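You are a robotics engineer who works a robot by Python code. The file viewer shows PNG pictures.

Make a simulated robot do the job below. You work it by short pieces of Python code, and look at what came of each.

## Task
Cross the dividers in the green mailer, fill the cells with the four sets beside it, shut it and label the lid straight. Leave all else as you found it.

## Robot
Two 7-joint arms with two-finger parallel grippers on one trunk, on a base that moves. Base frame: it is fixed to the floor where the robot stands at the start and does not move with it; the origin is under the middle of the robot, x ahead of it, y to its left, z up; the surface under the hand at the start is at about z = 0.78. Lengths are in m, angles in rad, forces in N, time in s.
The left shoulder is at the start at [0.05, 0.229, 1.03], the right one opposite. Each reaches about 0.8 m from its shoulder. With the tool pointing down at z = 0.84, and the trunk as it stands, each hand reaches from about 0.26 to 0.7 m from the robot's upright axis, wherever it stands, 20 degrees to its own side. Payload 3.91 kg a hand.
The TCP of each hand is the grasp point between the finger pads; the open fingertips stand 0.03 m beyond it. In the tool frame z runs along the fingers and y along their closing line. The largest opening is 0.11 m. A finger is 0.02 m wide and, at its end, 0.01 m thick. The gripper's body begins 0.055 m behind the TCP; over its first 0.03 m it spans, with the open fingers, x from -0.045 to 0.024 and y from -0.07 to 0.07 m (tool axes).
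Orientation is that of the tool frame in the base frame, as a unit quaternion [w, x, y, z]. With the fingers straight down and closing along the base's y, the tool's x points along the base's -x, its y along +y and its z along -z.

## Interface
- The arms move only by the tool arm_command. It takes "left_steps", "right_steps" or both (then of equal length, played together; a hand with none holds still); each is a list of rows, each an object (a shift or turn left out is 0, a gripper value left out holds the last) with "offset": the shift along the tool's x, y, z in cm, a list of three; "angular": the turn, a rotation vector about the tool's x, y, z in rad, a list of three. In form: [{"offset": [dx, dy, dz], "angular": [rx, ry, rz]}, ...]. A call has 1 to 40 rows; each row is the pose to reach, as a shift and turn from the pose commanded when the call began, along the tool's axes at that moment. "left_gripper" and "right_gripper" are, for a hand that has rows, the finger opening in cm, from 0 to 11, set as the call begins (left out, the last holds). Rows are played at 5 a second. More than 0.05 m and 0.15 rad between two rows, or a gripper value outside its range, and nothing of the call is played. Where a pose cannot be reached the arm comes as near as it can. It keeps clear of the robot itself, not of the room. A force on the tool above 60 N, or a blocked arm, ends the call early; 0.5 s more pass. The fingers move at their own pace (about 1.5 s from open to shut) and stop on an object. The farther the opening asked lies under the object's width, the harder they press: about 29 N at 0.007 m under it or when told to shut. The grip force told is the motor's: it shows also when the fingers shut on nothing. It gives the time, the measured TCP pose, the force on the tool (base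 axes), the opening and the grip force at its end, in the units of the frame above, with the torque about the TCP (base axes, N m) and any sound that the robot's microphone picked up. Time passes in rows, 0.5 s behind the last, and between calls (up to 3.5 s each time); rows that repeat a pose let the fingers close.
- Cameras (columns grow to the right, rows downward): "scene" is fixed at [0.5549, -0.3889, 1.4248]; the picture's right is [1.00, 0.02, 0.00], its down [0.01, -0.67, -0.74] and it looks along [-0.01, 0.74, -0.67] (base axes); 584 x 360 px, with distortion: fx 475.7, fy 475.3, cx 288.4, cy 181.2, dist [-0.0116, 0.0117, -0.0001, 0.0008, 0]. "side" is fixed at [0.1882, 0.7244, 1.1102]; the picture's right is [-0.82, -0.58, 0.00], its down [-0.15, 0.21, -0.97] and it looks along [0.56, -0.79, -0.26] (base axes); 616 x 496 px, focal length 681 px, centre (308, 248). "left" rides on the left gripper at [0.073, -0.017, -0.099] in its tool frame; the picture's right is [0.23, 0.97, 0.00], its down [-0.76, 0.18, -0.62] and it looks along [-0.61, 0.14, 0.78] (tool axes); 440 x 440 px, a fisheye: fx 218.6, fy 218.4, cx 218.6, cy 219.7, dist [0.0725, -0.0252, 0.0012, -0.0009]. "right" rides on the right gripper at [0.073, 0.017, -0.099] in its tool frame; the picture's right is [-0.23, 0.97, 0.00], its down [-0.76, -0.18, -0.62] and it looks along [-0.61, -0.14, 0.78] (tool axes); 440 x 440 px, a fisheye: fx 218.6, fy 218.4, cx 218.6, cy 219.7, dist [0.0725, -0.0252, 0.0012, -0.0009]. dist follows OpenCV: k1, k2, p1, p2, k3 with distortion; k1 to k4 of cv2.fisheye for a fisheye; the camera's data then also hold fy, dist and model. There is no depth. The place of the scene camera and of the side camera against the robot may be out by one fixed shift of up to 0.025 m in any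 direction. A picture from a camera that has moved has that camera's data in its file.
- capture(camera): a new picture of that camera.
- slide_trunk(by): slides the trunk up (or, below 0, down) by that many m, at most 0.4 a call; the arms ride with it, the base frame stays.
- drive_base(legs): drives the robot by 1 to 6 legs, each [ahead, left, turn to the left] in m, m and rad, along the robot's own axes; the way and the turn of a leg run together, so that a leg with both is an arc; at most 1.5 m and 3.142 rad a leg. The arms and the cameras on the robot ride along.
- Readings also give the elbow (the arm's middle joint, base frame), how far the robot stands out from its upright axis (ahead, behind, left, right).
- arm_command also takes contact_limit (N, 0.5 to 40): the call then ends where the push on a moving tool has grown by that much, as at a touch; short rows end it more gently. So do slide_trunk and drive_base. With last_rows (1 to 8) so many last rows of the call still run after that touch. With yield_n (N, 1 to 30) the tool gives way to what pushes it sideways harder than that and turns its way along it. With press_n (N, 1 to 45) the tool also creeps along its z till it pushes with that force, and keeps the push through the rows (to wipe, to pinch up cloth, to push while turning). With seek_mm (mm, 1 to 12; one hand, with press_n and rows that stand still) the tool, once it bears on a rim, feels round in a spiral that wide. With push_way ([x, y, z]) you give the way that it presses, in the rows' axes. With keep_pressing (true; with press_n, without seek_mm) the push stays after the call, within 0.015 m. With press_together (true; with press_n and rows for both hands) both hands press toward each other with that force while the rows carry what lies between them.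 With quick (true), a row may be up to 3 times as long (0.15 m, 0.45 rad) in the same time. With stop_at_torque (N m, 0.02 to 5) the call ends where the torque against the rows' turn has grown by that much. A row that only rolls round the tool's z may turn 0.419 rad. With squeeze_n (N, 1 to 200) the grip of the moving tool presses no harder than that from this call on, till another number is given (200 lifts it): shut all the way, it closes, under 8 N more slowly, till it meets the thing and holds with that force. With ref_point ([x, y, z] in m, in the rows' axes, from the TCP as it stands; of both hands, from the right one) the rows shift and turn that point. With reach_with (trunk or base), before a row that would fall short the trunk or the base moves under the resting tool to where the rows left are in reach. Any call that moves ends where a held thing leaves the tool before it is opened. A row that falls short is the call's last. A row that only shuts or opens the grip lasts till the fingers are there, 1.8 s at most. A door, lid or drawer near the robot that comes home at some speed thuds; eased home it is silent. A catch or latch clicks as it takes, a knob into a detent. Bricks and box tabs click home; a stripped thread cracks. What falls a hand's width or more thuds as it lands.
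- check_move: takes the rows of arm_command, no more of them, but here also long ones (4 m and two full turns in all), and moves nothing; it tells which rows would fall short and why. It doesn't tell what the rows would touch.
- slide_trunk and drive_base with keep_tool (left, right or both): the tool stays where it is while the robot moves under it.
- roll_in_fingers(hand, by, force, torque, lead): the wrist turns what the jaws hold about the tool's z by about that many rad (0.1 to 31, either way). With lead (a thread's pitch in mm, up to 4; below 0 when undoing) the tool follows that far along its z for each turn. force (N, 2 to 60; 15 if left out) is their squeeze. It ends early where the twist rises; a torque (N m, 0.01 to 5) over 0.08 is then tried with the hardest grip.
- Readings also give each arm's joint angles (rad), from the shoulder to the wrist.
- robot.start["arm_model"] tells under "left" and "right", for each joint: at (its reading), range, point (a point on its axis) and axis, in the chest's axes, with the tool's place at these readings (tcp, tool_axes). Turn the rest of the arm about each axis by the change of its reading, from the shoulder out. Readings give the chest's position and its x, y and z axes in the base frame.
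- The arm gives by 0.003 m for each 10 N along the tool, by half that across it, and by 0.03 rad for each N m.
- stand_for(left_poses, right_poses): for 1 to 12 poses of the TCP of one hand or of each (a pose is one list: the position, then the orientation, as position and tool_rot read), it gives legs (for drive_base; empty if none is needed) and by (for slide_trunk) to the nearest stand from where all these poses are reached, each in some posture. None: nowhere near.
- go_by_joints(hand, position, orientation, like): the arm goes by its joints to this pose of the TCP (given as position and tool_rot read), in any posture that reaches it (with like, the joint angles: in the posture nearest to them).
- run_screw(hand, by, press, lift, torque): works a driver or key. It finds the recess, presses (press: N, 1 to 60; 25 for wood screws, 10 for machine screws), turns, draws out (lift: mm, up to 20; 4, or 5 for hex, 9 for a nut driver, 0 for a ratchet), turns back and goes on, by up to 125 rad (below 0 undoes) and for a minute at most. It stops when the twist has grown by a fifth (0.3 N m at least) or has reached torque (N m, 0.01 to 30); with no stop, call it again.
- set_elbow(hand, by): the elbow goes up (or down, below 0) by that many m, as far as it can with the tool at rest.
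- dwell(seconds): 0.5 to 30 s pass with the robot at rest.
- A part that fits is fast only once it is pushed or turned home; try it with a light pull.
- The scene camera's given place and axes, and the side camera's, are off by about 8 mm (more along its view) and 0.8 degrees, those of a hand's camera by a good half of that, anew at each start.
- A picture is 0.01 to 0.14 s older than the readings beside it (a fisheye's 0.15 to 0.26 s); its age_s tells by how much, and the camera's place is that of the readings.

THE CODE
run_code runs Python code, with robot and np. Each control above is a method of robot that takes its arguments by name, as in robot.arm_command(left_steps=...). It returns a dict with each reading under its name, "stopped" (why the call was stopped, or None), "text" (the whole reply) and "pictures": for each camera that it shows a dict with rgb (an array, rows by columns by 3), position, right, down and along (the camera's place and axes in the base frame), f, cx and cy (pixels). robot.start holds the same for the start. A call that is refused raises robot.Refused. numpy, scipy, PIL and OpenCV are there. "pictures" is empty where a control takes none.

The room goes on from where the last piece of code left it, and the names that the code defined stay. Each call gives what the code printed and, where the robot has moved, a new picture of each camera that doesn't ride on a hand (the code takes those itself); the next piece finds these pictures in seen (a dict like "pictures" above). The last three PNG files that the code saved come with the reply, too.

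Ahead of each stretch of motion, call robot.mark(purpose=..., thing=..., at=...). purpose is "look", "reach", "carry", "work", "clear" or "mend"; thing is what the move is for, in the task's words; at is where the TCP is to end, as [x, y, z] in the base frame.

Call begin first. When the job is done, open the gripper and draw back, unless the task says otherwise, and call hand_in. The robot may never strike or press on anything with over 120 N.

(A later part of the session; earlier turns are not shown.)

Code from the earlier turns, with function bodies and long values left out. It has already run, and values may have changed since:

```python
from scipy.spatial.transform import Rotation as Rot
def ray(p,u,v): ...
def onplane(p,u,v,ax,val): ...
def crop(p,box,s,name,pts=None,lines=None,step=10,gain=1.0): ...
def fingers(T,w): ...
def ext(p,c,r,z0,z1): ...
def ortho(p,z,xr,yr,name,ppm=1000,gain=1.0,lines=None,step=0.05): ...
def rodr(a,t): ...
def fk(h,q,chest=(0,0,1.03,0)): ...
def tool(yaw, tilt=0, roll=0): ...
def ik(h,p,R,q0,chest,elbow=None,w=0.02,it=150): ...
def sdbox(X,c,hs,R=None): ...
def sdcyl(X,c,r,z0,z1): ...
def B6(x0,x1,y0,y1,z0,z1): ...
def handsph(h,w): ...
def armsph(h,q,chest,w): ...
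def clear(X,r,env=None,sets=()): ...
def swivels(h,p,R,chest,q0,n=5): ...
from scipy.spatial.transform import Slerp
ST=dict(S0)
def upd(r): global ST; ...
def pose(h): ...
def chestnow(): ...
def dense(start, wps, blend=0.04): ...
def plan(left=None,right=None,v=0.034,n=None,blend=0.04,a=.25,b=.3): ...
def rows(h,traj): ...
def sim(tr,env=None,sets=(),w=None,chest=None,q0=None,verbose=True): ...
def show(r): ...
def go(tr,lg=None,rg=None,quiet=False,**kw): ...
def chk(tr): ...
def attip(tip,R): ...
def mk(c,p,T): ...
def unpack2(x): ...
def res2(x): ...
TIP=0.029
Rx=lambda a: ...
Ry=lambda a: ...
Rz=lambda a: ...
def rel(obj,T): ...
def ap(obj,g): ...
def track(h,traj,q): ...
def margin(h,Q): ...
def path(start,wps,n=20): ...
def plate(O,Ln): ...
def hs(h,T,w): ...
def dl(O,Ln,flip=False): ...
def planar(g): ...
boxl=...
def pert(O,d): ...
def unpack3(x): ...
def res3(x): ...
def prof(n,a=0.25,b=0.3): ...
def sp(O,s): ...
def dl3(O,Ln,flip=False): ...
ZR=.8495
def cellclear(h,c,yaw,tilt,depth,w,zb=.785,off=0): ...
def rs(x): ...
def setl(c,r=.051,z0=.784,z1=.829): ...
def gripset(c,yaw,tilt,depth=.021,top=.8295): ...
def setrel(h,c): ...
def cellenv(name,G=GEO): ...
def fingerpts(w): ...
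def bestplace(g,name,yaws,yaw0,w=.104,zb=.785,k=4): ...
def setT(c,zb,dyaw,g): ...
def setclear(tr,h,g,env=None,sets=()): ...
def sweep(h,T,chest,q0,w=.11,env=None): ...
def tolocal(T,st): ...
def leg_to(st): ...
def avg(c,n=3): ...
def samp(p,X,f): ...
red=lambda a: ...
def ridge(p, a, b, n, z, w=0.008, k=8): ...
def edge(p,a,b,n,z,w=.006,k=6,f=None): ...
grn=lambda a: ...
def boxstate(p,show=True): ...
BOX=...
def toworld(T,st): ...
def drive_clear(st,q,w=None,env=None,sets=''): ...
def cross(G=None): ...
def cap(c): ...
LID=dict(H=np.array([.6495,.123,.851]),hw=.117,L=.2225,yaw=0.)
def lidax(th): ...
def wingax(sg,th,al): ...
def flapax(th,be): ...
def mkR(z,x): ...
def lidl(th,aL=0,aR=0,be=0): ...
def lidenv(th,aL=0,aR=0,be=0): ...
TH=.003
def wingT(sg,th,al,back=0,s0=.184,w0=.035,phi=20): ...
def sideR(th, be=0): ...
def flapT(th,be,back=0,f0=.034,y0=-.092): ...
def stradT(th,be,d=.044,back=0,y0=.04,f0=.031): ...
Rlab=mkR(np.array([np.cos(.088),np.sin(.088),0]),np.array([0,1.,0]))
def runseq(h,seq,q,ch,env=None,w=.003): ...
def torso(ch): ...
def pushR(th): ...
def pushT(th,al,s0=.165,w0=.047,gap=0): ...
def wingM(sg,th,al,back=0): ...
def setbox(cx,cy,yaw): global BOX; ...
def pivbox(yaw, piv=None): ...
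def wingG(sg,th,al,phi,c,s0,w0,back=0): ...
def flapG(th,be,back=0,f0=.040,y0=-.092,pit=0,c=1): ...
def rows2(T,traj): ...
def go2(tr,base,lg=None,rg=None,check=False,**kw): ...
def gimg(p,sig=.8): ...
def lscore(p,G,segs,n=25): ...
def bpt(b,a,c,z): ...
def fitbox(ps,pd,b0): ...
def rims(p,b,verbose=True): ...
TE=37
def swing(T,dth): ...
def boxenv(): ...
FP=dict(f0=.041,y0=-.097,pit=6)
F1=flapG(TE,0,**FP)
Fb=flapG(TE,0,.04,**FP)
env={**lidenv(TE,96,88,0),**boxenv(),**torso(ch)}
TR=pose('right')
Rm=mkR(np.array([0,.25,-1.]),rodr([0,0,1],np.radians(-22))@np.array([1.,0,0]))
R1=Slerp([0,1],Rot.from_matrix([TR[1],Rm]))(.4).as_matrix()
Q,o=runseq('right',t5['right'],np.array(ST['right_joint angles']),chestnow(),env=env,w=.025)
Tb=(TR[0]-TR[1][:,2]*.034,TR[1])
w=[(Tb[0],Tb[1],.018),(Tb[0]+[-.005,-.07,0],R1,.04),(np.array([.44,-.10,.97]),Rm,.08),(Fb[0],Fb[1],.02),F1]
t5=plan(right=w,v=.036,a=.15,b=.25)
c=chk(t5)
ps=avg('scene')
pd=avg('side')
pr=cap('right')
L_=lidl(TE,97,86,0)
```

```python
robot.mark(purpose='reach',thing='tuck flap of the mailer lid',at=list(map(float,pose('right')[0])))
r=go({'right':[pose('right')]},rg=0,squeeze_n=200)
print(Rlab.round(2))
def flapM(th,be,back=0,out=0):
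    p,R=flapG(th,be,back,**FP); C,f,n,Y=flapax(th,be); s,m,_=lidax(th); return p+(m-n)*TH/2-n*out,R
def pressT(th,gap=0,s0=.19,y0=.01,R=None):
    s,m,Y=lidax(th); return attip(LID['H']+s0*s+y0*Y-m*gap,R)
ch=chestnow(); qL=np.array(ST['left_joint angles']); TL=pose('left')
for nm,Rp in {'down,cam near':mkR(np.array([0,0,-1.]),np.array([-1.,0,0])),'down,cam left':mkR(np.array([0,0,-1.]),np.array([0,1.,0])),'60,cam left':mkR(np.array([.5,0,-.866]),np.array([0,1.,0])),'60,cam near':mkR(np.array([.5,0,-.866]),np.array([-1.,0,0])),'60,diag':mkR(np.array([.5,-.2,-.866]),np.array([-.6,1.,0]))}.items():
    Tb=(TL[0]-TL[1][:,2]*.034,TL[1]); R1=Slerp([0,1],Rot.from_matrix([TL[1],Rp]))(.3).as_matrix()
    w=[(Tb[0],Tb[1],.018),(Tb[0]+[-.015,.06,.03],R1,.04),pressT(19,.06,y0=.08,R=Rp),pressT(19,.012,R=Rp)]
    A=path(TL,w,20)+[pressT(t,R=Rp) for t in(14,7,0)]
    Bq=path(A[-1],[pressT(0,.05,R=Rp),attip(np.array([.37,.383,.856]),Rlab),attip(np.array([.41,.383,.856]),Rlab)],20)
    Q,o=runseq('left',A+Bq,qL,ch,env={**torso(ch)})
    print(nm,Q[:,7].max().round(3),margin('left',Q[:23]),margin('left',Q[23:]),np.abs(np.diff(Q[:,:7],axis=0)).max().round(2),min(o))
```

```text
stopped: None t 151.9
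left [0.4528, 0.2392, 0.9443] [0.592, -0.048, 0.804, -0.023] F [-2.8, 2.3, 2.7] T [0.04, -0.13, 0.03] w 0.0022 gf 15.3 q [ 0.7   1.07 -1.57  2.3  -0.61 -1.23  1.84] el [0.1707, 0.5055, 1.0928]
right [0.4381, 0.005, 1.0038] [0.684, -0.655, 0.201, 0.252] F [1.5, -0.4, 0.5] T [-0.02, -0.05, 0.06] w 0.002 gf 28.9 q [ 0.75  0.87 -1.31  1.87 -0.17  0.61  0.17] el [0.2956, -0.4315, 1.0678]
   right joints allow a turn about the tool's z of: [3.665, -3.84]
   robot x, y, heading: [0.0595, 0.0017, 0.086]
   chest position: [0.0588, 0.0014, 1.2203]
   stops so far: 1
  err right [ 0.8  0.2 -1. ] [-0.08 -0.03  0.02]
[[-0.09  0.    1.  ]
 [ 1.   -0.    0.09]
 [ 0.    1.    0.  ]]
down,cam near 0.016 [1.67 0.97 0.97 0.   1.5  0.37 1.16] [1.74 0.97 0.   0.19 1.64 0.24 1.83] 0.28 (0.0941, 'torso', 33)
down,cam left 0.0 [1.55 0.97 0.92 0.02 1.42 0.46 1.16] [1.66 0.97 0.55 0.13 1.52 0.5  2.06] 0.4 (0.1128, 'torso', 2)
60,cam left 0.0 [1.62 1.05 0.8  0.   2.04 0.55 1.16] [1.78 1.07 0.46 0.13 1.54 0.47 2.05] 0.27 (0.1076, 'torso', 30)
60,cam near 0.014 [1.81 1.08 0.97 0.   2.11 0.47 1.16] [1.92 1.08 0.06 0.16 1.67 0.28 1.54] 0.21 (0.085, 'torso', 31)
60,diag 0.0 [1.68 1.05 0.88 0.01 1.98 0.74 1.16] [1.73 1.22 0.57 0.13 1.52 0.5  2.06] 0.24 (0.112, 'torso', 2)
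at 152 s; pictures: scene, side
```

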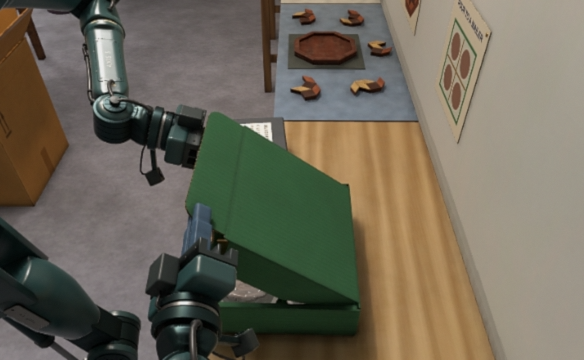

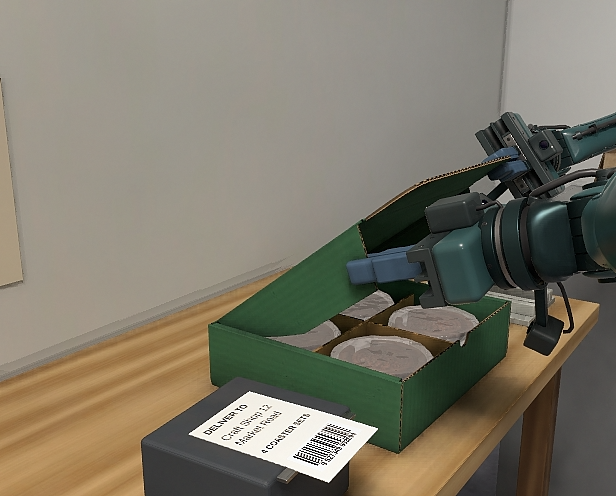

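```python
Rp=mkR(np.array([.5,-.15,-.866]),np.array([-.4,1.,0]))
TL=pose('left'); TR=pose('right'); BE=99; TH2=19
def mk(n,i0,w):
    f,Lp=dense(TL,w); left=[f(u*Lp) for u in prof(n,.25,.25)]
    ur=np.r_[np.zeros(i0),prof(n-i0,.25,.35)]; st=[(TE+(TH2-TE)*u**1.3,BE*u) for u in ur]
    d0=TR[0]-flapM(TE,0)[0]
    right=[(flapM(*s)[0]+d0*(1-u),flapM(*s)[1]) if u>0 else TR for s,u in zip(st,ur)]
    return {'left':left,'right':right},st
Tb=(TL[0]-TL[1][:,2]*.034,TL[1]); S=Slerp([0,1],Rot.from_matrix([TL[1],Rp]))
for y1,x2,k1,k2 in((.085,.50,.1,.5),(.085,.48,.15,.6),(.07,.50,.1,.6),(.1,.50,.2,.6)):
    w=[(Tb[0],Tb[1],.018),(Tb[0]+[.005,y1,.005],S(k1).as_matrix(),.04),(np.array([x2,.30,1.0]),S(k2).as_matrix(),.05),pressT(TH2,.045,y0=.06,R=Rp),pressT(TH2,.008,R=Rp)]
    t6,st=mk(27,9,w)
    q=np.array(ST['left_joint angles']); Q=[]; o=[]
    for i,(T,s) in enumerate(zip(t6['left'],st)):
        q,e,J=ik('left',*T,q,ch,it=40); Q.append(np.r_[q,e]); X,rr=armsph('left',q,ch,.025)
        o.append(clear(X[:-7],rr[:-7],env={**lidenv(s[0],88,88,s[1]),**boxenv(),**torso(ch)})[:2]+(i,))
    Q=np.array(Q); print(y1,x2,k1,k2,Q[:,7].max().round(3),margin('left',Q),np.abs(np.diff(Q[:,:7],axis=0)).max().round(2),[x for x in o if x[0]<.022])
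```

```text
0.085 0.5 0.1 0.5 0.0 [1.6  1.11 0.86 0.11 2.03 0.74 1.12] 0.23 [(0.0018, 'wingL', 0), (0.0017, 'wingL', 1), (0.0018, 'wingL', 2), (0.0099, 'wingL', 3), (0.0142, 'wingL', 4), (0.014, 'wingL', 5), (0.0202, 'flap', 11), (0.0215, 'lid', 14), (0.0143, 'lid', 15), (0.0107, 'lid', 16), (0.01, 'lid', 17), (0.0099, 'lid', 18), (0.0103, 'lid', 19), (0.01, 'lid', 20), (0.0069, 'lid', 21), (0.0019, 'lid', 22), (-0.0028, 'lid', 23), (-0.0062, 'lid', 24), (-0.0049, 'lid', 25), (-0.0053, 'lid', 26)]
0.085 0.48 0.15 0.6 0.0 [1.66 1.08 0.92 0.11 2.04 0.74 1.16] 0.22 [(0.0018, 'wingL', 0), (0.0018, 'wingL', 1), (0.0017, 'wingL', 2), (0.0091, 'wingL', 3), (0.0152, 'wingL', 4), (0.0128, 'wingL', 5), (0.0183, 'lid', 15), (0.0088, 'lid', 16), (0.0071, 'lid', 17), (0.0079, 'lid', 18), (0.0091, 'lid', 19), (0.009, 'lid', 20), (0.006, 'lid', 21), (0.0012, 'lid', 22), (-0.0032, 'lid', 23), (-0.0063, 'lid', 24), (-0.0048, 'lid', 25), (-0.0053, 'lid', 26)]
0.07 0.5 0.1 0.6 0.0 [1.6  1.13 0.86 0.11 2.03 0.74 1.14] 0.22 [(0.0018, 'wingL', 0), (0.0018, 'wingL', 1), (0.0017, 'wingL', 2), (0.0093, 'wingL', 3), (0.0149, 'wingL', 4), (0.013, 'wingL', 5), (0.0192, 'flap', 11), (0.016, 'lid', 16), (0.0125, 'lid', 17), (0.0115, 'lid', 18), (0.0111, 'lid', 19), (0.0099, 'lid', 20), (0.0063, 'lid', 21), (0.0014, 'lid', 22), (-0.0031, 'lid', 23), (-0.0063, 'lid', 24), (-0.0048, 'lid', 25), (-0.0053, 'lid', 26)]
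0.1 0.5 0.2 0.6 0.0 [1.65 1.05 0.91 0.11 2.03 0.74 1.16] 0.25 [(0.0018, 'wingL', 0), (0.0018, 'wingL', 1), (0.0017, 'wingL', 2), (0.0089, 'wingL', 3), (0.0154, 'wingL', 4), (0.0126, 'wingL', 5), (0.0143, 'lid', 16), (0.0117, 'lid', 17), (0.0109, 'lid', 18), (0.0106, 'lid', 19), (0.0093, 'lid', 20), (0.0058, 'lid', 21), (0.001, 'lid', 22), (-0.0033, 'lid', 23), (-0.0064, 'lid', 24), (-0.0048, 'lid', 25), (-0.0053, 'lid', 26)]
at 152 s; pictures: none, as the robot has not moved
```

```python
def pressT(th,gap=0,s0=.203,y0=.01,R=None,w=.025):
    s,m,Y=lidax(th); R=Rp if R is None else R
    cs=np.array([R@np.array([0,sg*(w/2+k),TIP]) for sg in(1,-1) for k in(0,.0102)]); c=cs[np.argmax(cs@m)]
    return LID['H']+s0*s+y0*Y-m*gap-c,R
Yl=lidax(0)[2]; Rp=mkR(rodr([0,0,1],LID['yaw'])@np.array([.4,0,-.917]),Yl)
S=Slerp([0,1],Rot.from_matrix([TL[1],Rp]))
w=[(Tb[0],Tb[1],.018),(Tb[0]+[.005,.08,.005],S(.1).as_matrix(),.04),(np.array([.49,.305,1.015]),S(.55).as_matrix(),.05),pressT(TH2,.05,y0=.06),pressT(TH2,.012)]
t6,st=mk(28,9,w)
q=np.array(ST['left_joint angles']); qr=np.array(ST['right_joint angles']); Q=[]; o=[]; o2=[]
for i,(T,T2,s) in enumerate(zip(t6['left'],t6['right'],st)):
    q,e,J=ik('left',*T,q,ch,it=40); Q.append(np.r_[q,e]); X,rr=armsph('left',q,ch,.025)
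    o.append(clear(X[:-7],rr[:-7],env={**lidenv(s[0],88,88,s[1]),**boxenv(),**torso(ch)})[:2]+(i,))
    qr,e,J=ik('right',*T2,qr,ch,it=40); X,rr=armsph('right',qr,ch,.003); o2.append(clear(X[:-7],rr[:-7],env={**boxenv(),**torso(ch)})[:2]+(i,))
Q=np.array(Q); print(Q[:,7].max().round(3),margin('left',Q),[x for x in o if x[0]<.022]); print(min(o2))
sim(t6,env=boxenv(),w={'left':.025}); c=chk(t6)
```

```text
0.0 [1.53 1.07 0.91 0.11 1.84 0.6  1.15] [(0.0018, 'wingL', 0), (0.0017, 'wingL', 1), (0.0023, 'wingL', 2), (0.0119, 'wingL', 3), (0.0124, 'wingL', 4), (0.0176, 'wingL', 5), (0.0205, 'lid', 24), (0.0161, 'lid', 25), (0.0136, 'lid', 26), (0.0127, 'lid', 27)]
(0.0216, 'wr', 27)
n 28 clear {'left': (0.0769, 'wl', 1, 0), 'right': (0.0217, 'wr', 7, 27)} arms (0.11, 27) ikerr {'left': 0.0001, 'right': 0.0001} {'left': array([ 1.38,  0.67, -1.66,  2.14,  0.92, -1.41, -0.14]), 'right': array([ 0.3 ,  0.68, -0.93,  1.68, -0.8 ,  0.7 , -1.62])}
every row is in reach
at 152 s; pictures: scene, side
```

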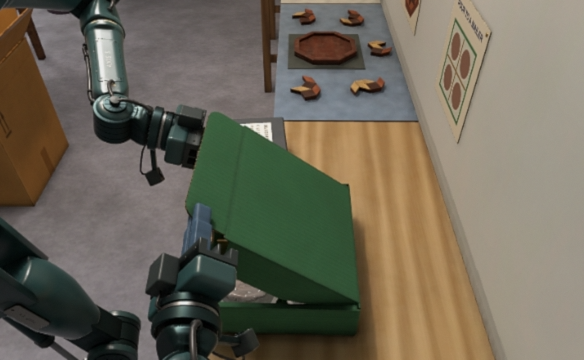

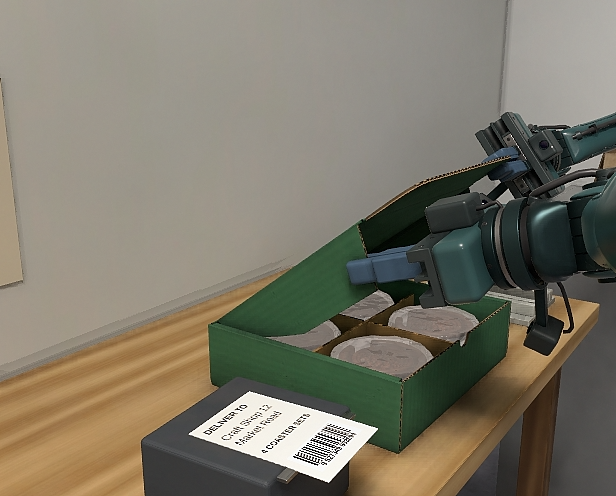

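```python
robot.mark(purpose='clear',thing='left wing of the mailer lid',at=list(map(float,TL[0])))
r=go({'left':[pose('left')]},lg=2.5)
FL=np.array(r['left_ft_force']) if 'left_ft_force' in r else None; print(FL)
if np.linalg.norm(ST['left_ft_force'])<1.6:
    robot.mark(purpose='work',thing='fold the tuck flap of the mailer lid in and lower the lid',at=list(map(float,t6['right'][-1][0])))
    r=go(t6)
ps=avg('scene'); pd=avg('side'); pr=cap('right'); pl=cap('left')
L_=lidl(TH2,88,88,BE)+boxl(BOX,s=.0098)[:2]
crop(ps,(160,150,400,350),4,'a.png',lines=L_,gain=1.5)
crop(pd,(330,220,560,460),4,'b.png',lines=L_,gain=1.3)
crop(pr,(60,0,380,300),3,'c.png',step=20,gain=1.3,lines=L_)
```

```text
stopped: None t 153.1
left [0.4526, 0.2392, 0.9442] [0.593, -0.048, 0.804, -0.022] F [-0.2, -0.1, -0.2] T [0.01, 0.0, -0.01] w 0.0252 gf 0.0 q [ 0.69  1.07 -1.57  2.3  -0.61 -1.23  1.84] el [0.1707, 0.5055, 1.0928]
right [0.4381, 0.005, 1.0038] [0.684, -0.655, 0.201, 0.252] F [0.5, -0.7, 1.0] T [-0.05, -0.02, 0.05] w 0.002 gf 29.0 q [ 0.75  0.87 -1.31  1.87 -0.17  0.61  0.17] el [0.2956, -0.4315, 1.0678]
   left joints allow a turn about the tool's z of: [5.236, -2.967]
   robot x, y, heading: [0.0595, 0.0017, 0.086]
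   chest position: [0.0592, 0.0013, 1.2203]
   stops so far: 1
  err left [-0.2  0.  -0.1] [ 0.1  -0.09  0.07]
[-0.2 -0.1 -0.2]
Traceback (most recent call last):
  File "code102", line 6, in <module>
    r=go(t6)
  File "code14", line 63, in go
    r=robot.arm_command(**a,**kw); upd(r)
Refused: row 16 steps farther than a row can; nothing moved
at 153 s; pictures: scene, side
```

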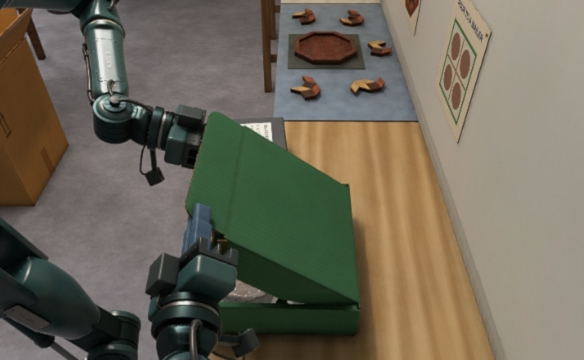

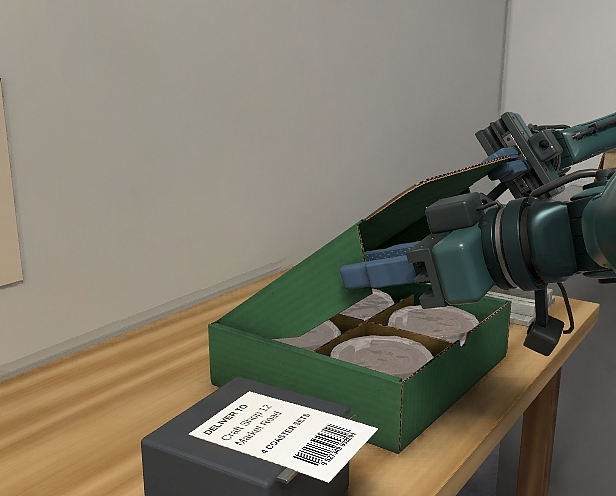

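```python
TL=pose('left'); TR=pose('right')
t6,st=mk(32,9,w)
def steps(t): return {h:(round(max(np.linalg.norm(a[0]-b[0]) for a,b in zip(v[1:],v)),3),round(max(Rot.from_matrix(a[1]@b[1].T).magnitude() for a,b in zip(v[1:],v)),3)) for h,v in t.items()}
print(steps(t6))
o=[clear(*hs('left',T,.025),env={**lidenv(s[0],88,88,s[1]),**boxenv()})[:2]+(i,) for i,(T,s) in enumerate(zip(t6['left'],st))]; print([x for x in o if x[0]<.022])
assert min(x[0] for x in o[5:])>.008
robot.mark(purpose='work',thing='fold the tuck flap of the mailer lid in and lower the lid',at=list(map(float,t6['right'][-1][0])))
r=go(t6)
ps=avg('scene'); pd=avg('side'); pr=cap('right'); pl=cap('left')
L_=lidl(TH2,88,88,BE)+boxl(BOX,s=.0098)[:2]
crop(ps,(160,150,400,350),4,'a.png',lines=L_,gain=1.5)
crop(pd,(330,220,560,460),4,'b.png',lines=L_,gain=1.3)
crop(pr,(60,0,380,300),3,'c.png',step=20,gain=1.3,lines=L_)
```

```text
{'left': (np.float64(0.021), 0.096), 'right': (np.float64(0.009), 0.13)}
[(0.0018, 'wingL', 0), (0.0018, 'wingL', 1), (0.0018, 'wingL', 2), (0.0065, 'wingL', 3), (0.0165, 'wingL', 4), (0.0116, 'wingL', 5), (0.0198, 'wingL', 6), (0.019, 'lid', 28), (0.0155, 'lid', 29), (0.0134, 'lid', 30), (0.0127, 'lid', 31)]
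stopped: None t 159.8
left [0.4702, 0.139, 0.9606] [0.142, 0.698, 0.687, 0.139] F [-0.6, -0.2, 0.5] T [0.0, -0.02, -0.01] w 0.0252 gf 0.0 q [ 1.37  0.67 -1.65  2.13  0.93 -1.41 -0.14] el [0.323, 0.4322, 1.1678]
right [0.426, 0.0048, 0.8832] [-0.518, 0.57, 0.472, 0.428] F [1.3, 0.4, 0.7] T [0.22, 0.21, 0.01] w 0.002 gf 28.5 q [ 0.3   0.68 -0.93  1.68 -0.8   0.7  -1.61] el [0.2318, -0.3976, 0.9835]
   left joints allow a turn about the tool's z of: [3.316, -4.189]
   right joints allow a turn about the tool's z of: [5.934, -1.571]
   robot x, y, heading: [0.0595, 0.0017, 0.086]
   chest position: [0.0592, 0.0012, 1.22]
   stops so far: 1
  err left [ 1.9 -0.1 -2.5] [-0.05  0.63  0.4 ]
  err right [-1.5  0.6 -0.1] [0.39 0.75 0.26]
  cam-tcp right [0.3 0.8 0.6]
  cam-tcp left [-0.2  0.8 -0.2]
at 160 s; pictures: scene, side, a.png, b.png, c.png
```

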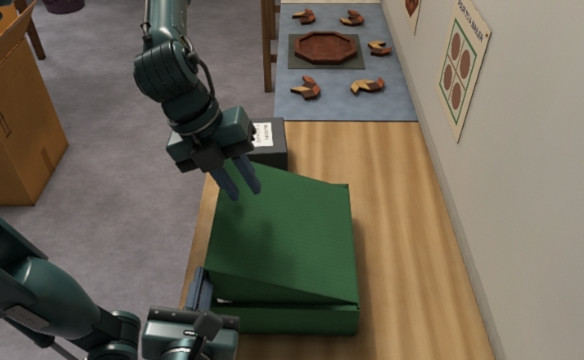

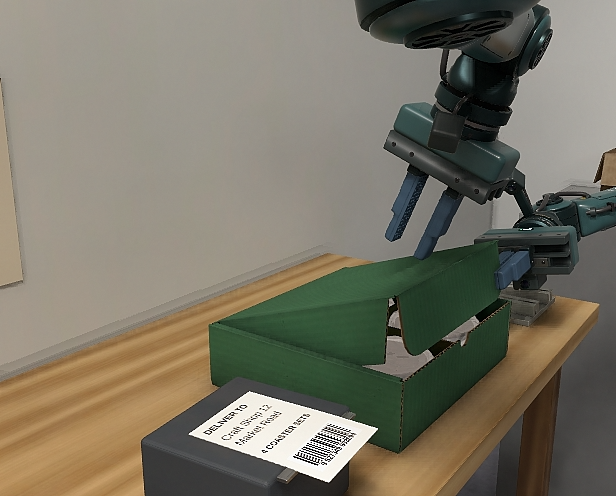

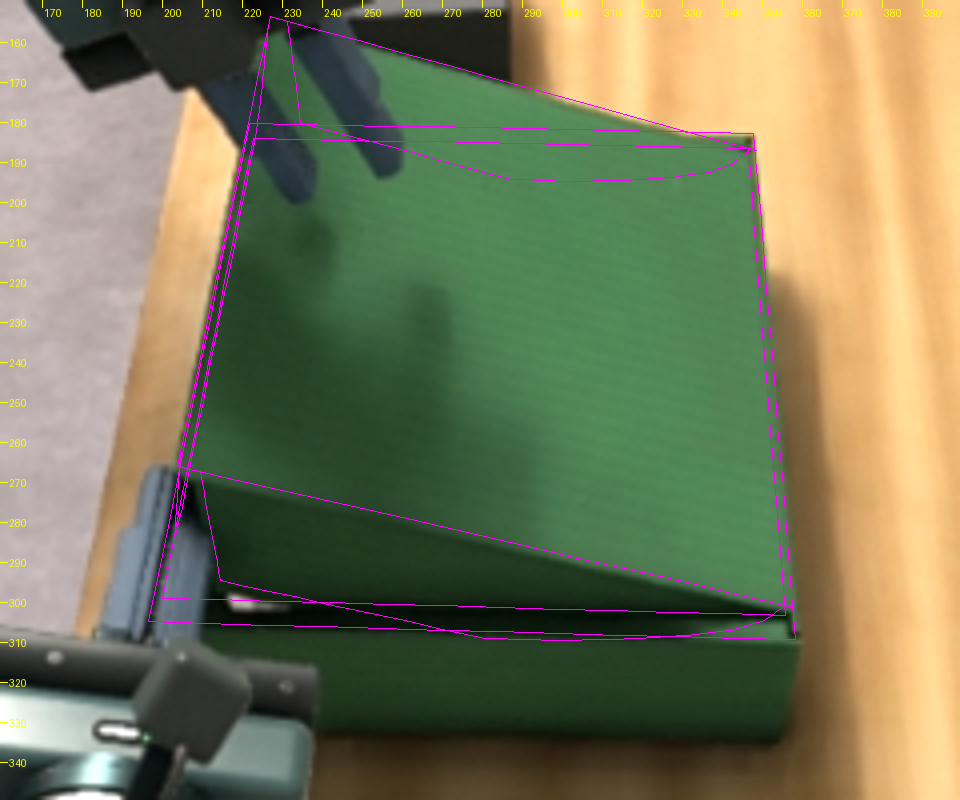

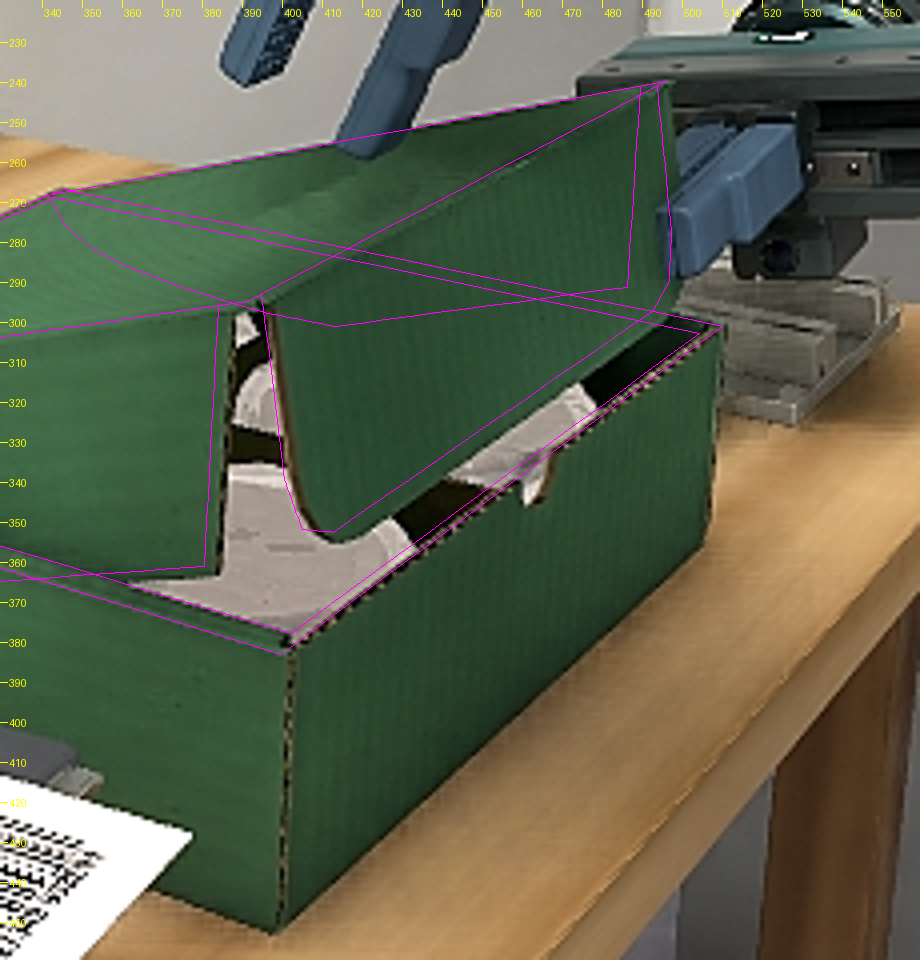

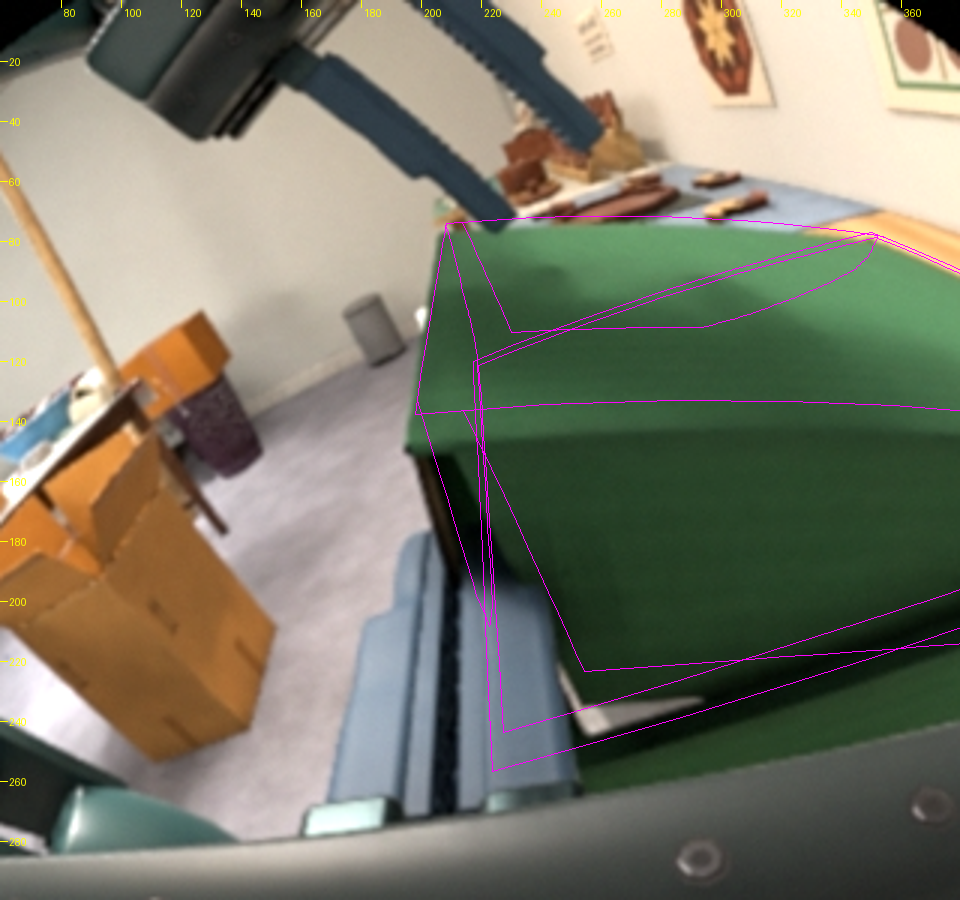

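```python
pl=avg('left'); print(pl['position'])
crop(pl,(0,0,440,440),2.2,'a.png',step=20,gain=1.6)
crop(pd,(365,280,445,400),9,'b.png',gain=1.7,step=5)
crop(pd,(455,225,540,345),9,'c.png',gain=1.7,step=5)
```

```text
cam-tcp left [-0.2  0.8 -0.2]
  cam-tcp left [-0.2  0.8 -0.2]
  cam-tcp left [-0.2  0.8 -0.2]
[0.4229 0.2092 1.0402]
at 160 s; pictures: a.png, b.png, c.png
```

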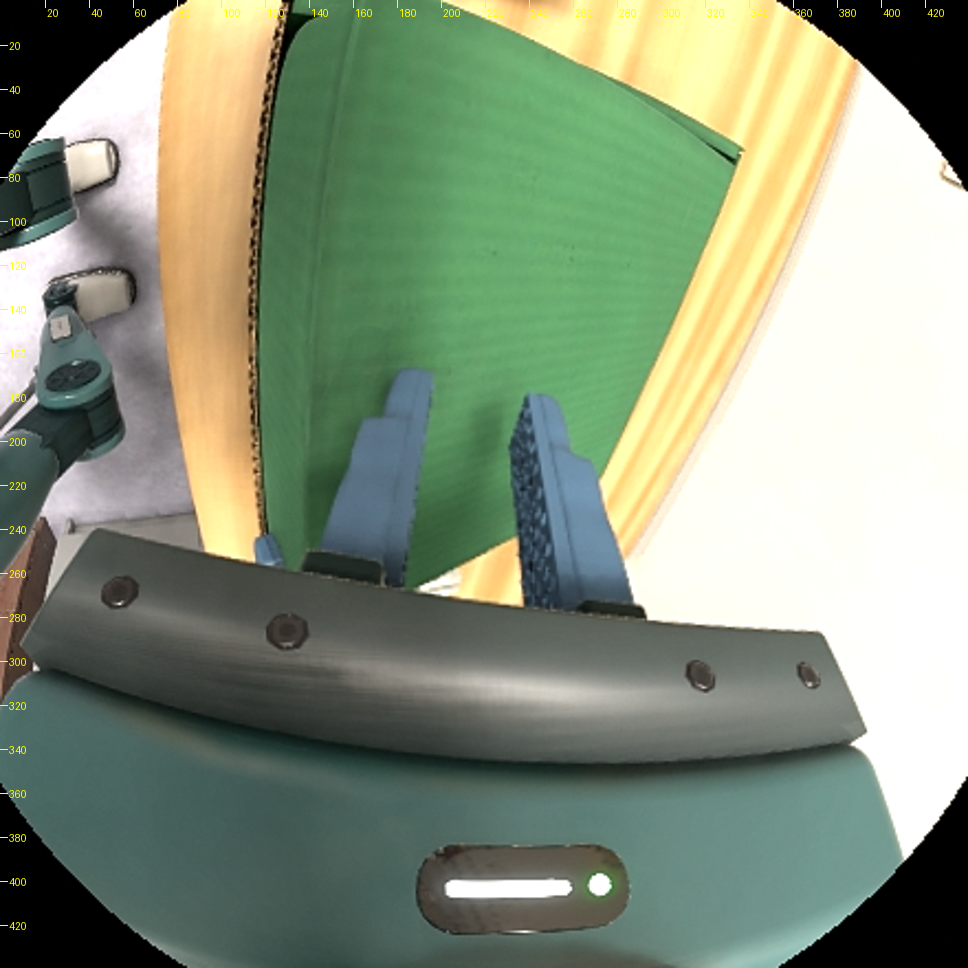

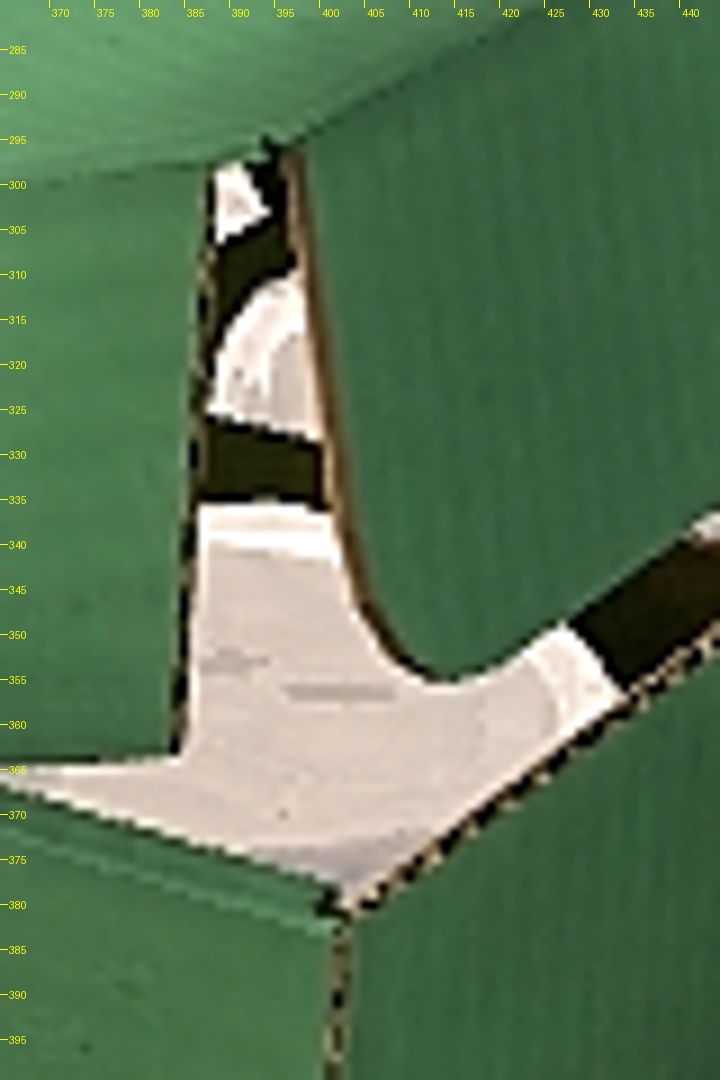

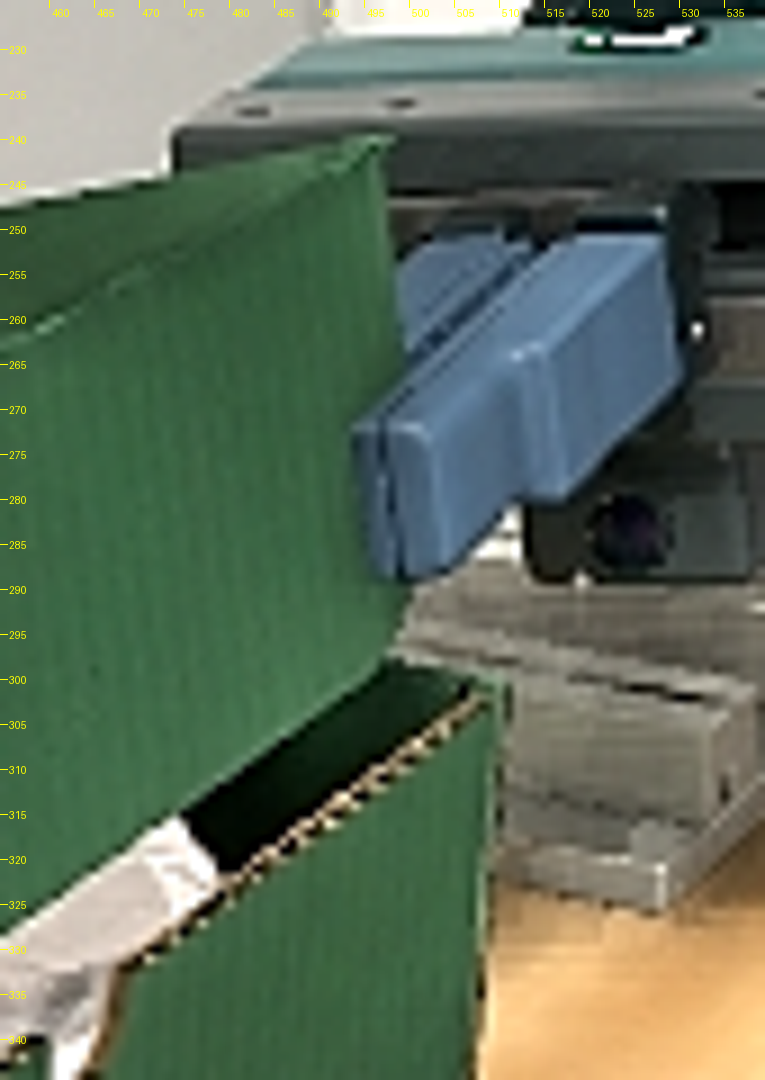

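```python
ortho(pl,ZR,(.405,.445),(.0,.26),'a.png',ppm=5500,gain=2.0,step=.01)
Mb=rodr([0,0,1],BOX[2])
for yy in(.09,.06,.03,-.03,-.06,-.08):
    aa=np.arange(-.118,-.104,.0005); X=np.array([bpt(BOX,a,yy,ZR) for a in aa])
    R_=samp(pl,X,lambda a:a[...,0].astype(float)); G_=samp(pl,X,lambda a:a[...,1].astype(float))
    print(yy,'R',' '.join('%3d'%v for v in R_)); print('    ','G',' '.join('%3d'%v for v in G_))
print('    a ',' '.join('%3d'%round((a+.11335)*1e4/10*1) if i%2==0 else '   ' for i,a in enumerate(aa)))
# side camera: points on known-y planes
def onY(p,uv,yb):
    Mb=rodr([0,0,1],BOX[2]); P=onplane(p,uv,bpt(BOX,0,yb,0),Mb[:,1]); l=Mb.T@(np.ravel(P)-bpt(BOX,0,0,0)); return np.array([.11335-l[0],l[2]])
```

```text
0.09 R 151 148 145 144 144 143 141 140 140 139 119  91  71  44  58  92  45   1   5  28  48  48  46  44  44  43  43  43
     G 121 118 115 115 114 113 112 111 112 112  96  71  53  27  42  78  35  -1   9  39  66  70  70  68  69  68  67  68
0.06 R 135 133 131 128 126 128 126 123 126 123 113 100  73  46  51  68  76  43  12  26  41  47  45  43  43  42  42  42
     G 106 105 104 101  99 100  98  96  99  98  92  82  56  31  38  58  69  43  18  39  59  68  68  67  68  68  67  68
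0.03 R 118 116 114 114 114 112 111 111 111 112 113 107  98  58  21  56  79  30   6  20  42  57  52  46  45  45  45  45
     G  93  90  90  90  90  88  87  86  87  88  91  87  80  43   8  44  70  27  11  31  60  79  74  70  69  69  70  69
-0.03 R 131 128 126 125 125 126 126 125 125 129 107  71  38  23  38  70  72  51  34  26  35  51  57  58  55  51  50  49
     G 102  99  97  97  96  97  96  95  97 103  85  51  21   8  24  57  62  45  35  32  48  69  79  82  80  77  77  76
-0.06 R 137 136 136 135 134 131 130 129 131 126 112  93  72  64  77  99 108 103  74  38  28  47  58  56  53  52  50  51
     G 103 103 103 102 101  99  98  97 101  98  86  70  51  44  59  82  94  91  68  39  38  62  79  79  78  78  77  77
-0.08 R 157 157 156 155 154 153 154 153 153 150 147 138 119 102  98 105  98  86  65  42  32  45  62  64  59  56  53  52
     G 122 121 121 120 120 119 120 119 119 117 115 109  91  76  74  83  82  73  59  42  39  58  81  87  84  83  81  80
    a   -5      -4      -3      -2      -1       0       1       2       3       4       5       6       7       8    
at 160 s; pictures: a.png
```

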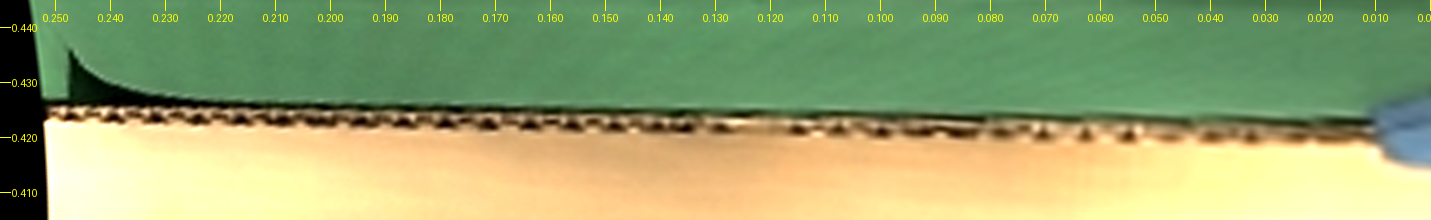

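```python
def onB(p,u,v,ax,val):
    o,d=ray(p,u,v); Mb=rodr([0,0,1],BOX[2]); o=Mb.T@(o-bpt(BOX,0,0,0)); d=Mb.T@d; P=o+d*(val-o[ax])/d[ax]; return np.array([P[0]+.11335,P[1],P[2]]).round(4)
print('tip',onB(pd,427.5,348.7,0,-.11335+.0046),onB(pd,474,315,0,-.11335+.0046),onB(pd,497,298,0,-.11335+.0046))
print('rim in',onB(pd,433.5,356.3,0,-.11335+.0033),onB(pd,478.5,322,0,-.11335+.0033))
print('rim corner',onB(pd,403,382.5,1,.12945))
print('flap edge outer/inner top',onB(pd,398.5,298,1,.111),onB(pd,395.7,298,1,.111),' low',onB(pd,403.3,335,1,.111),onB(pd,400.8,335,1,.111))
print('wing edge',onB(pd,387.3,298,1,.118),onB(pd,385,335,1,.119),onB(pd,383.3,363.3,1,.1197))
print('finger',onB(pd,495.5,288.7,1,-.097),onB(pd,494,272,1,-.098))
C,f,n,Y=flapax(TH2,BE); Mb=rodr([0,0,1],BOX[2])
for nm,P in(('crease',C),('tip',C+.06*f)): l=Mb.T@(P-bpt(BOX,0,0,0)); print(nm,(l+[.11335,0,0]).round(4))
```

```text
tip [0.0046 0.0697 0.859 ] [ 0.0046 -0.036   0.8598] [ 0.0046 -0.099   0.8608]
rim in [0.0033 0.0588 0.8478] [ 0.0033 -0.0464  0.8491]
rim corner [-0.003   0.1294  0.8509]
flap edge outer/inner top [0.0144 0.111  0.918 ] [0.0171 0.111  0.9174]  low [0.0083 0.111  0.8853] [0.0107 0.111  0.8847]
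wing edge [0.0214 0.118  0.9185] [0.0219 0.119  0.8846] [0.0222 0.1197 0.858 ]
finger [ 0.0064 -0.097   0.8719] [ 0.0099 -0.098   0.8904]
crease [0.0175 0.0007 0.9221]
tip [0.0071 0.0007 0.863 ]
at 160 s; pictures: none, as the robot has not moved
```

```python
TR=pose('right'); TL=pose('left'); TH3=18.3; TH4=14.1
s,m,Y=lidax(TH3); PH=LID['H']+m*.0015+s*0; PC=bpt(BOX,-.11335+.0165,0,.9185)
def tuck(u,db=1.6,dth=TH3-TH4):
    M1=rodr(Y,-np.radians(db*min(1,u*2.2))); p=PC+M1@(TR[0]-PC); M2=rodr(Y,-np.radians(dth*u))
    return PH+M2@(p-PH),M2@M1@TR[1]
print(TL[0]-pressT(TH3,0)[0])
us=prof(8,.35,.4); d0=TL[0]-pressT(TH3,.012)[0]
t7={'right':[tuck(u) for u in us],'left':[(pressT(TH3+(TH4-TH3)*u,.012-.0095*u)[0]+d0*(1-u),Rp) for u in us]}
print(t7['right'][-1][0]-TR[0]); sim(t7,env=boxenv())
robot.mark(purpose='work',thing='tuck the flap of the mailer lid behind the front wall',at=list(map(float,t7['right'][-1][0])))
r=go(t7,contact_limit=10)
ps=avg('scene'); pd=avg('side'); pr=cap('right'); pl=cap('left')
crop(pd,(350,230,540,420),5,'b.png',gain=1.6)
crop(pr,(120,40,340,290),3.6,'c.png',step=20,gain=1.5)
ortho(pl,ZR,(.405,.445),(.0,.26),'a.png',ppm=5500,gain=2.0,step=.01)
```

```text
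[ 0.0066 -0.0002  0.0112]
[-0.001   0.     -0.0161]
n 8 clear {'right': (0.0058, 'front', 31, 7), 'left': (0.0614, 'front', 31, 7)} arms (0.1045, 7) ikerr {'right': 0.0001, 'left': 0.0001} {'right': array([ 0.26,  0.65, -0.9 ,  1.63, -0.81,  0.73, -1.75]), 'left': array([ 1.32,  0.67, -1.7 ,  2.14,  0.84, -1.39, -0.11])}
stopped: None t 161.9
left [0.4604, 0.1392, 0.9378] [0.148, 0.702, 0.682, 0.142] F [-0.4, 0.3, 0.3] T [0.01, 0.01, -0.01] w 0.0252 gf 0.1 q [ 1.32  0.67 -1.69  2.14  0.84 -1.38 -0.12] el [0.3192, 0.4299, 1.153]
right [0.4252, 0.0048, 0.8675] [-0.49, 0.549, 0.498, 0.458] F [0.7, 2.7, -0.1] T [0.03, 0.2, 0.06] w 0.002 gf 29.4 q [ 0.26  0.65 -0.9   1.64 -0.82  0.73 -1.75] el [0.2229, -0.3922, 0.9754]
   left joints allow a turn about the tool's z of: [3.491, -4.189]
   right joints allow a turn about the tool's z of: [6.109, -1.396]
   robot x, y, heading: [0.0595, 0.0017, 0.086]
   chest position: [0.0591, 0.0016, 1.22]
   stops so far: 1
  err right [ 0.2 -0.   0.4] [-0.09 -0.26 -0.32]
  err left [ 0.4 -0.1  0.3] [-0.15 -0.1  -0.37]
  cam-tcp right [ 1.3  0.3 -0.8]
  cam-tcp left [-0.5 -0.6  0.1]
at 162 s; pictures: scene, side, b.png, c.png, a.png
```

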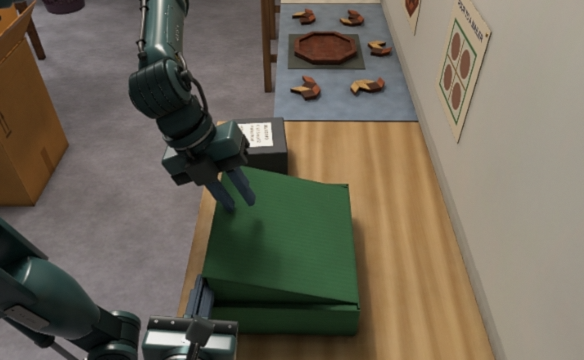

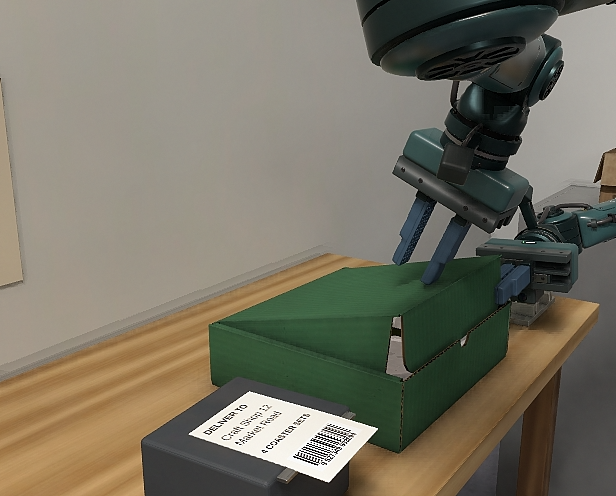

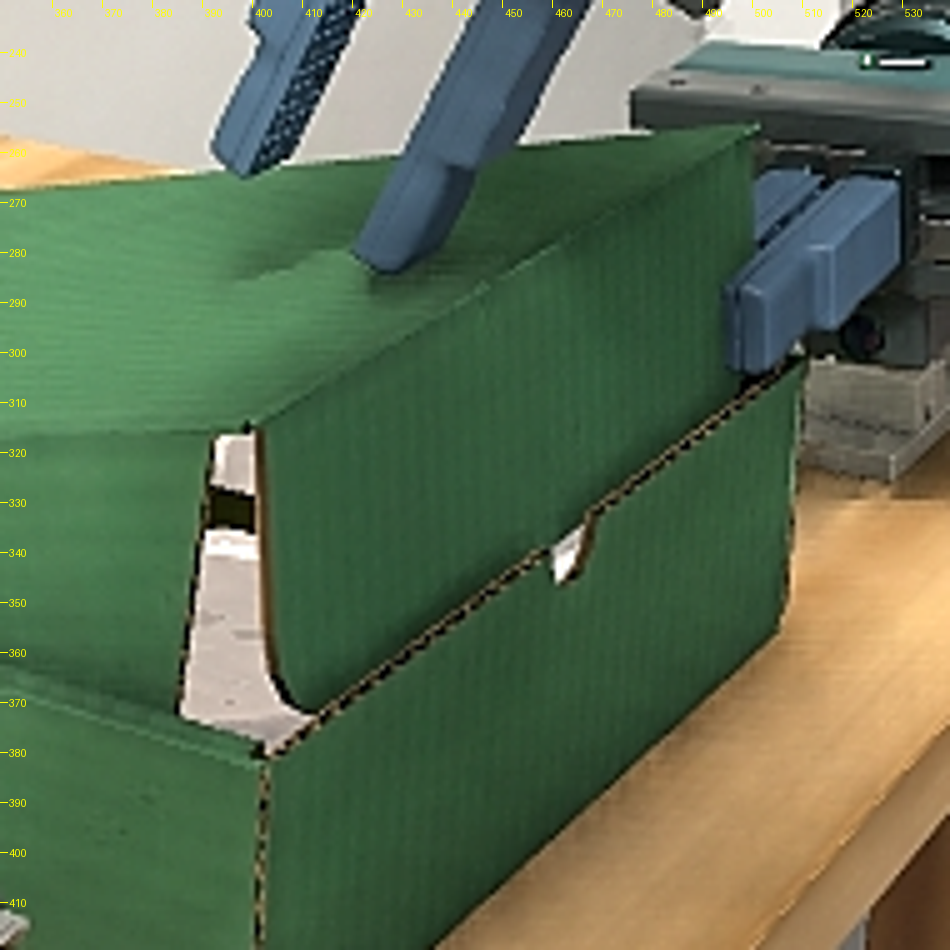

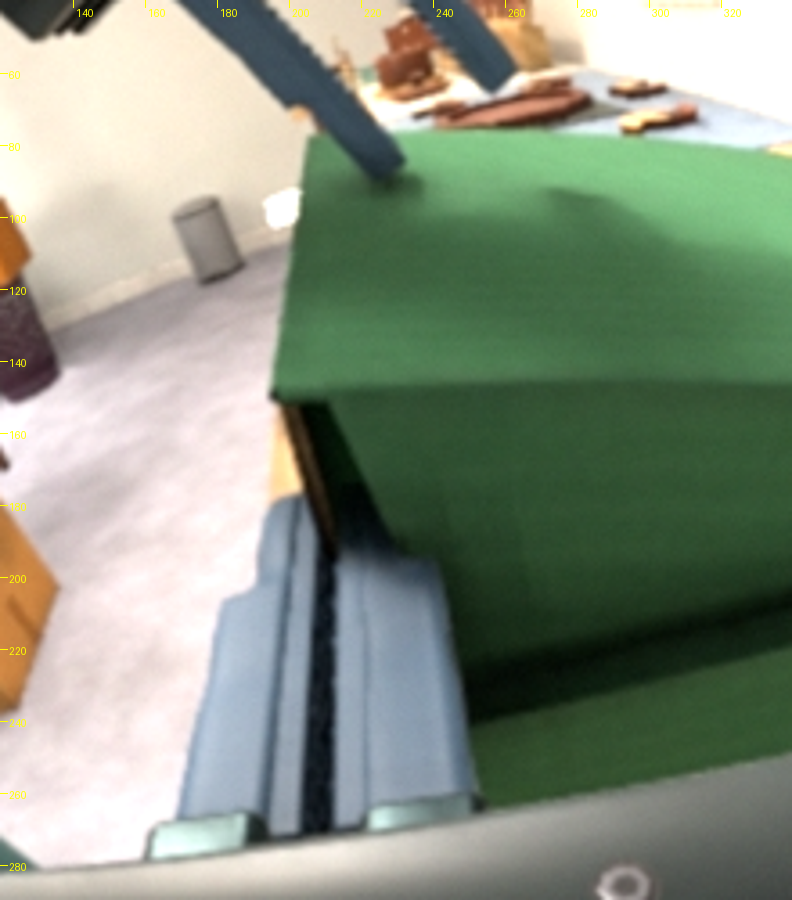

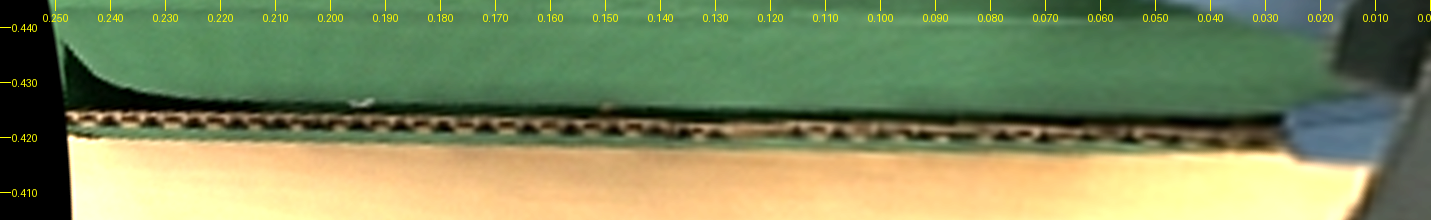

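```python
TR=pose('right'); yv=TR[1][:,1]*np.sign(-TR[1][0,1]); print(yv)
robot.mark(purpose='clear',thing='tuck flap of the mailer lid',at=list(map(float,TR[0]+yv*.0024)))
r=go({'right':[(TR[0]+yv*.0024,TR[1])]},rg=.72)
pd=avg('side'); pr=cap('right'); pl=cap('left')
crop(pd,(350,230,540,420),5,'b.png',gain=1.6)
crop(pr,(120,40,340,290),3.6,'c.png',step=20,gain=1.5)
ortho(pl,ZR,(.405,.445),(.0,.26),'a.png',ppm=5500,gain=2.0,step=.01)
```

```text
[-0.9964  0.0231  0.0819]
stopped: None t 162.7
left [0.4604, 0.1389, 0.9382] [0.148, 0.702, 0.682, 0.142] F [1.0, 0.0, 0.3] T [0.0, 0.02, 0.02] w 0.0252 gf 0.0 q [ 1.32  0.67 -1.69  2.14  0.84 -1.38 -0.12] el [0.3192, 0.4299, 1.153]
right [0.424, 0.0035, 0.868] [-0.489, 0.546, 0.501, 0.459] F [0.9, -0.4, 0.7] T [0.01, 0.03, -0.02] w 0.008 gf 0.4 q [ 0.26  0.65 -0.89  1.64 -0.82  0.72 -1.76] el [0.2201, -0.3908, 0.9764]
   right joints allow a turn about the tool's z of: [6.109, -1.396]
   robot x, y, heading: [0.0595, 0.0017, 0.086]
   chest position: [0.0591, 0.0013, 1.22]
   stops so far: 1
  err right [ 1.2 -1.4  0.3] [ 0.01 -0.45  0.25]
  cam-tcp right [-0.2  1.1 -1.3]
  cam-tcp left [-0.5 -0.6  0. ]
at 163 s; pictures: scene, side, b.png, c.png, a.png
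```

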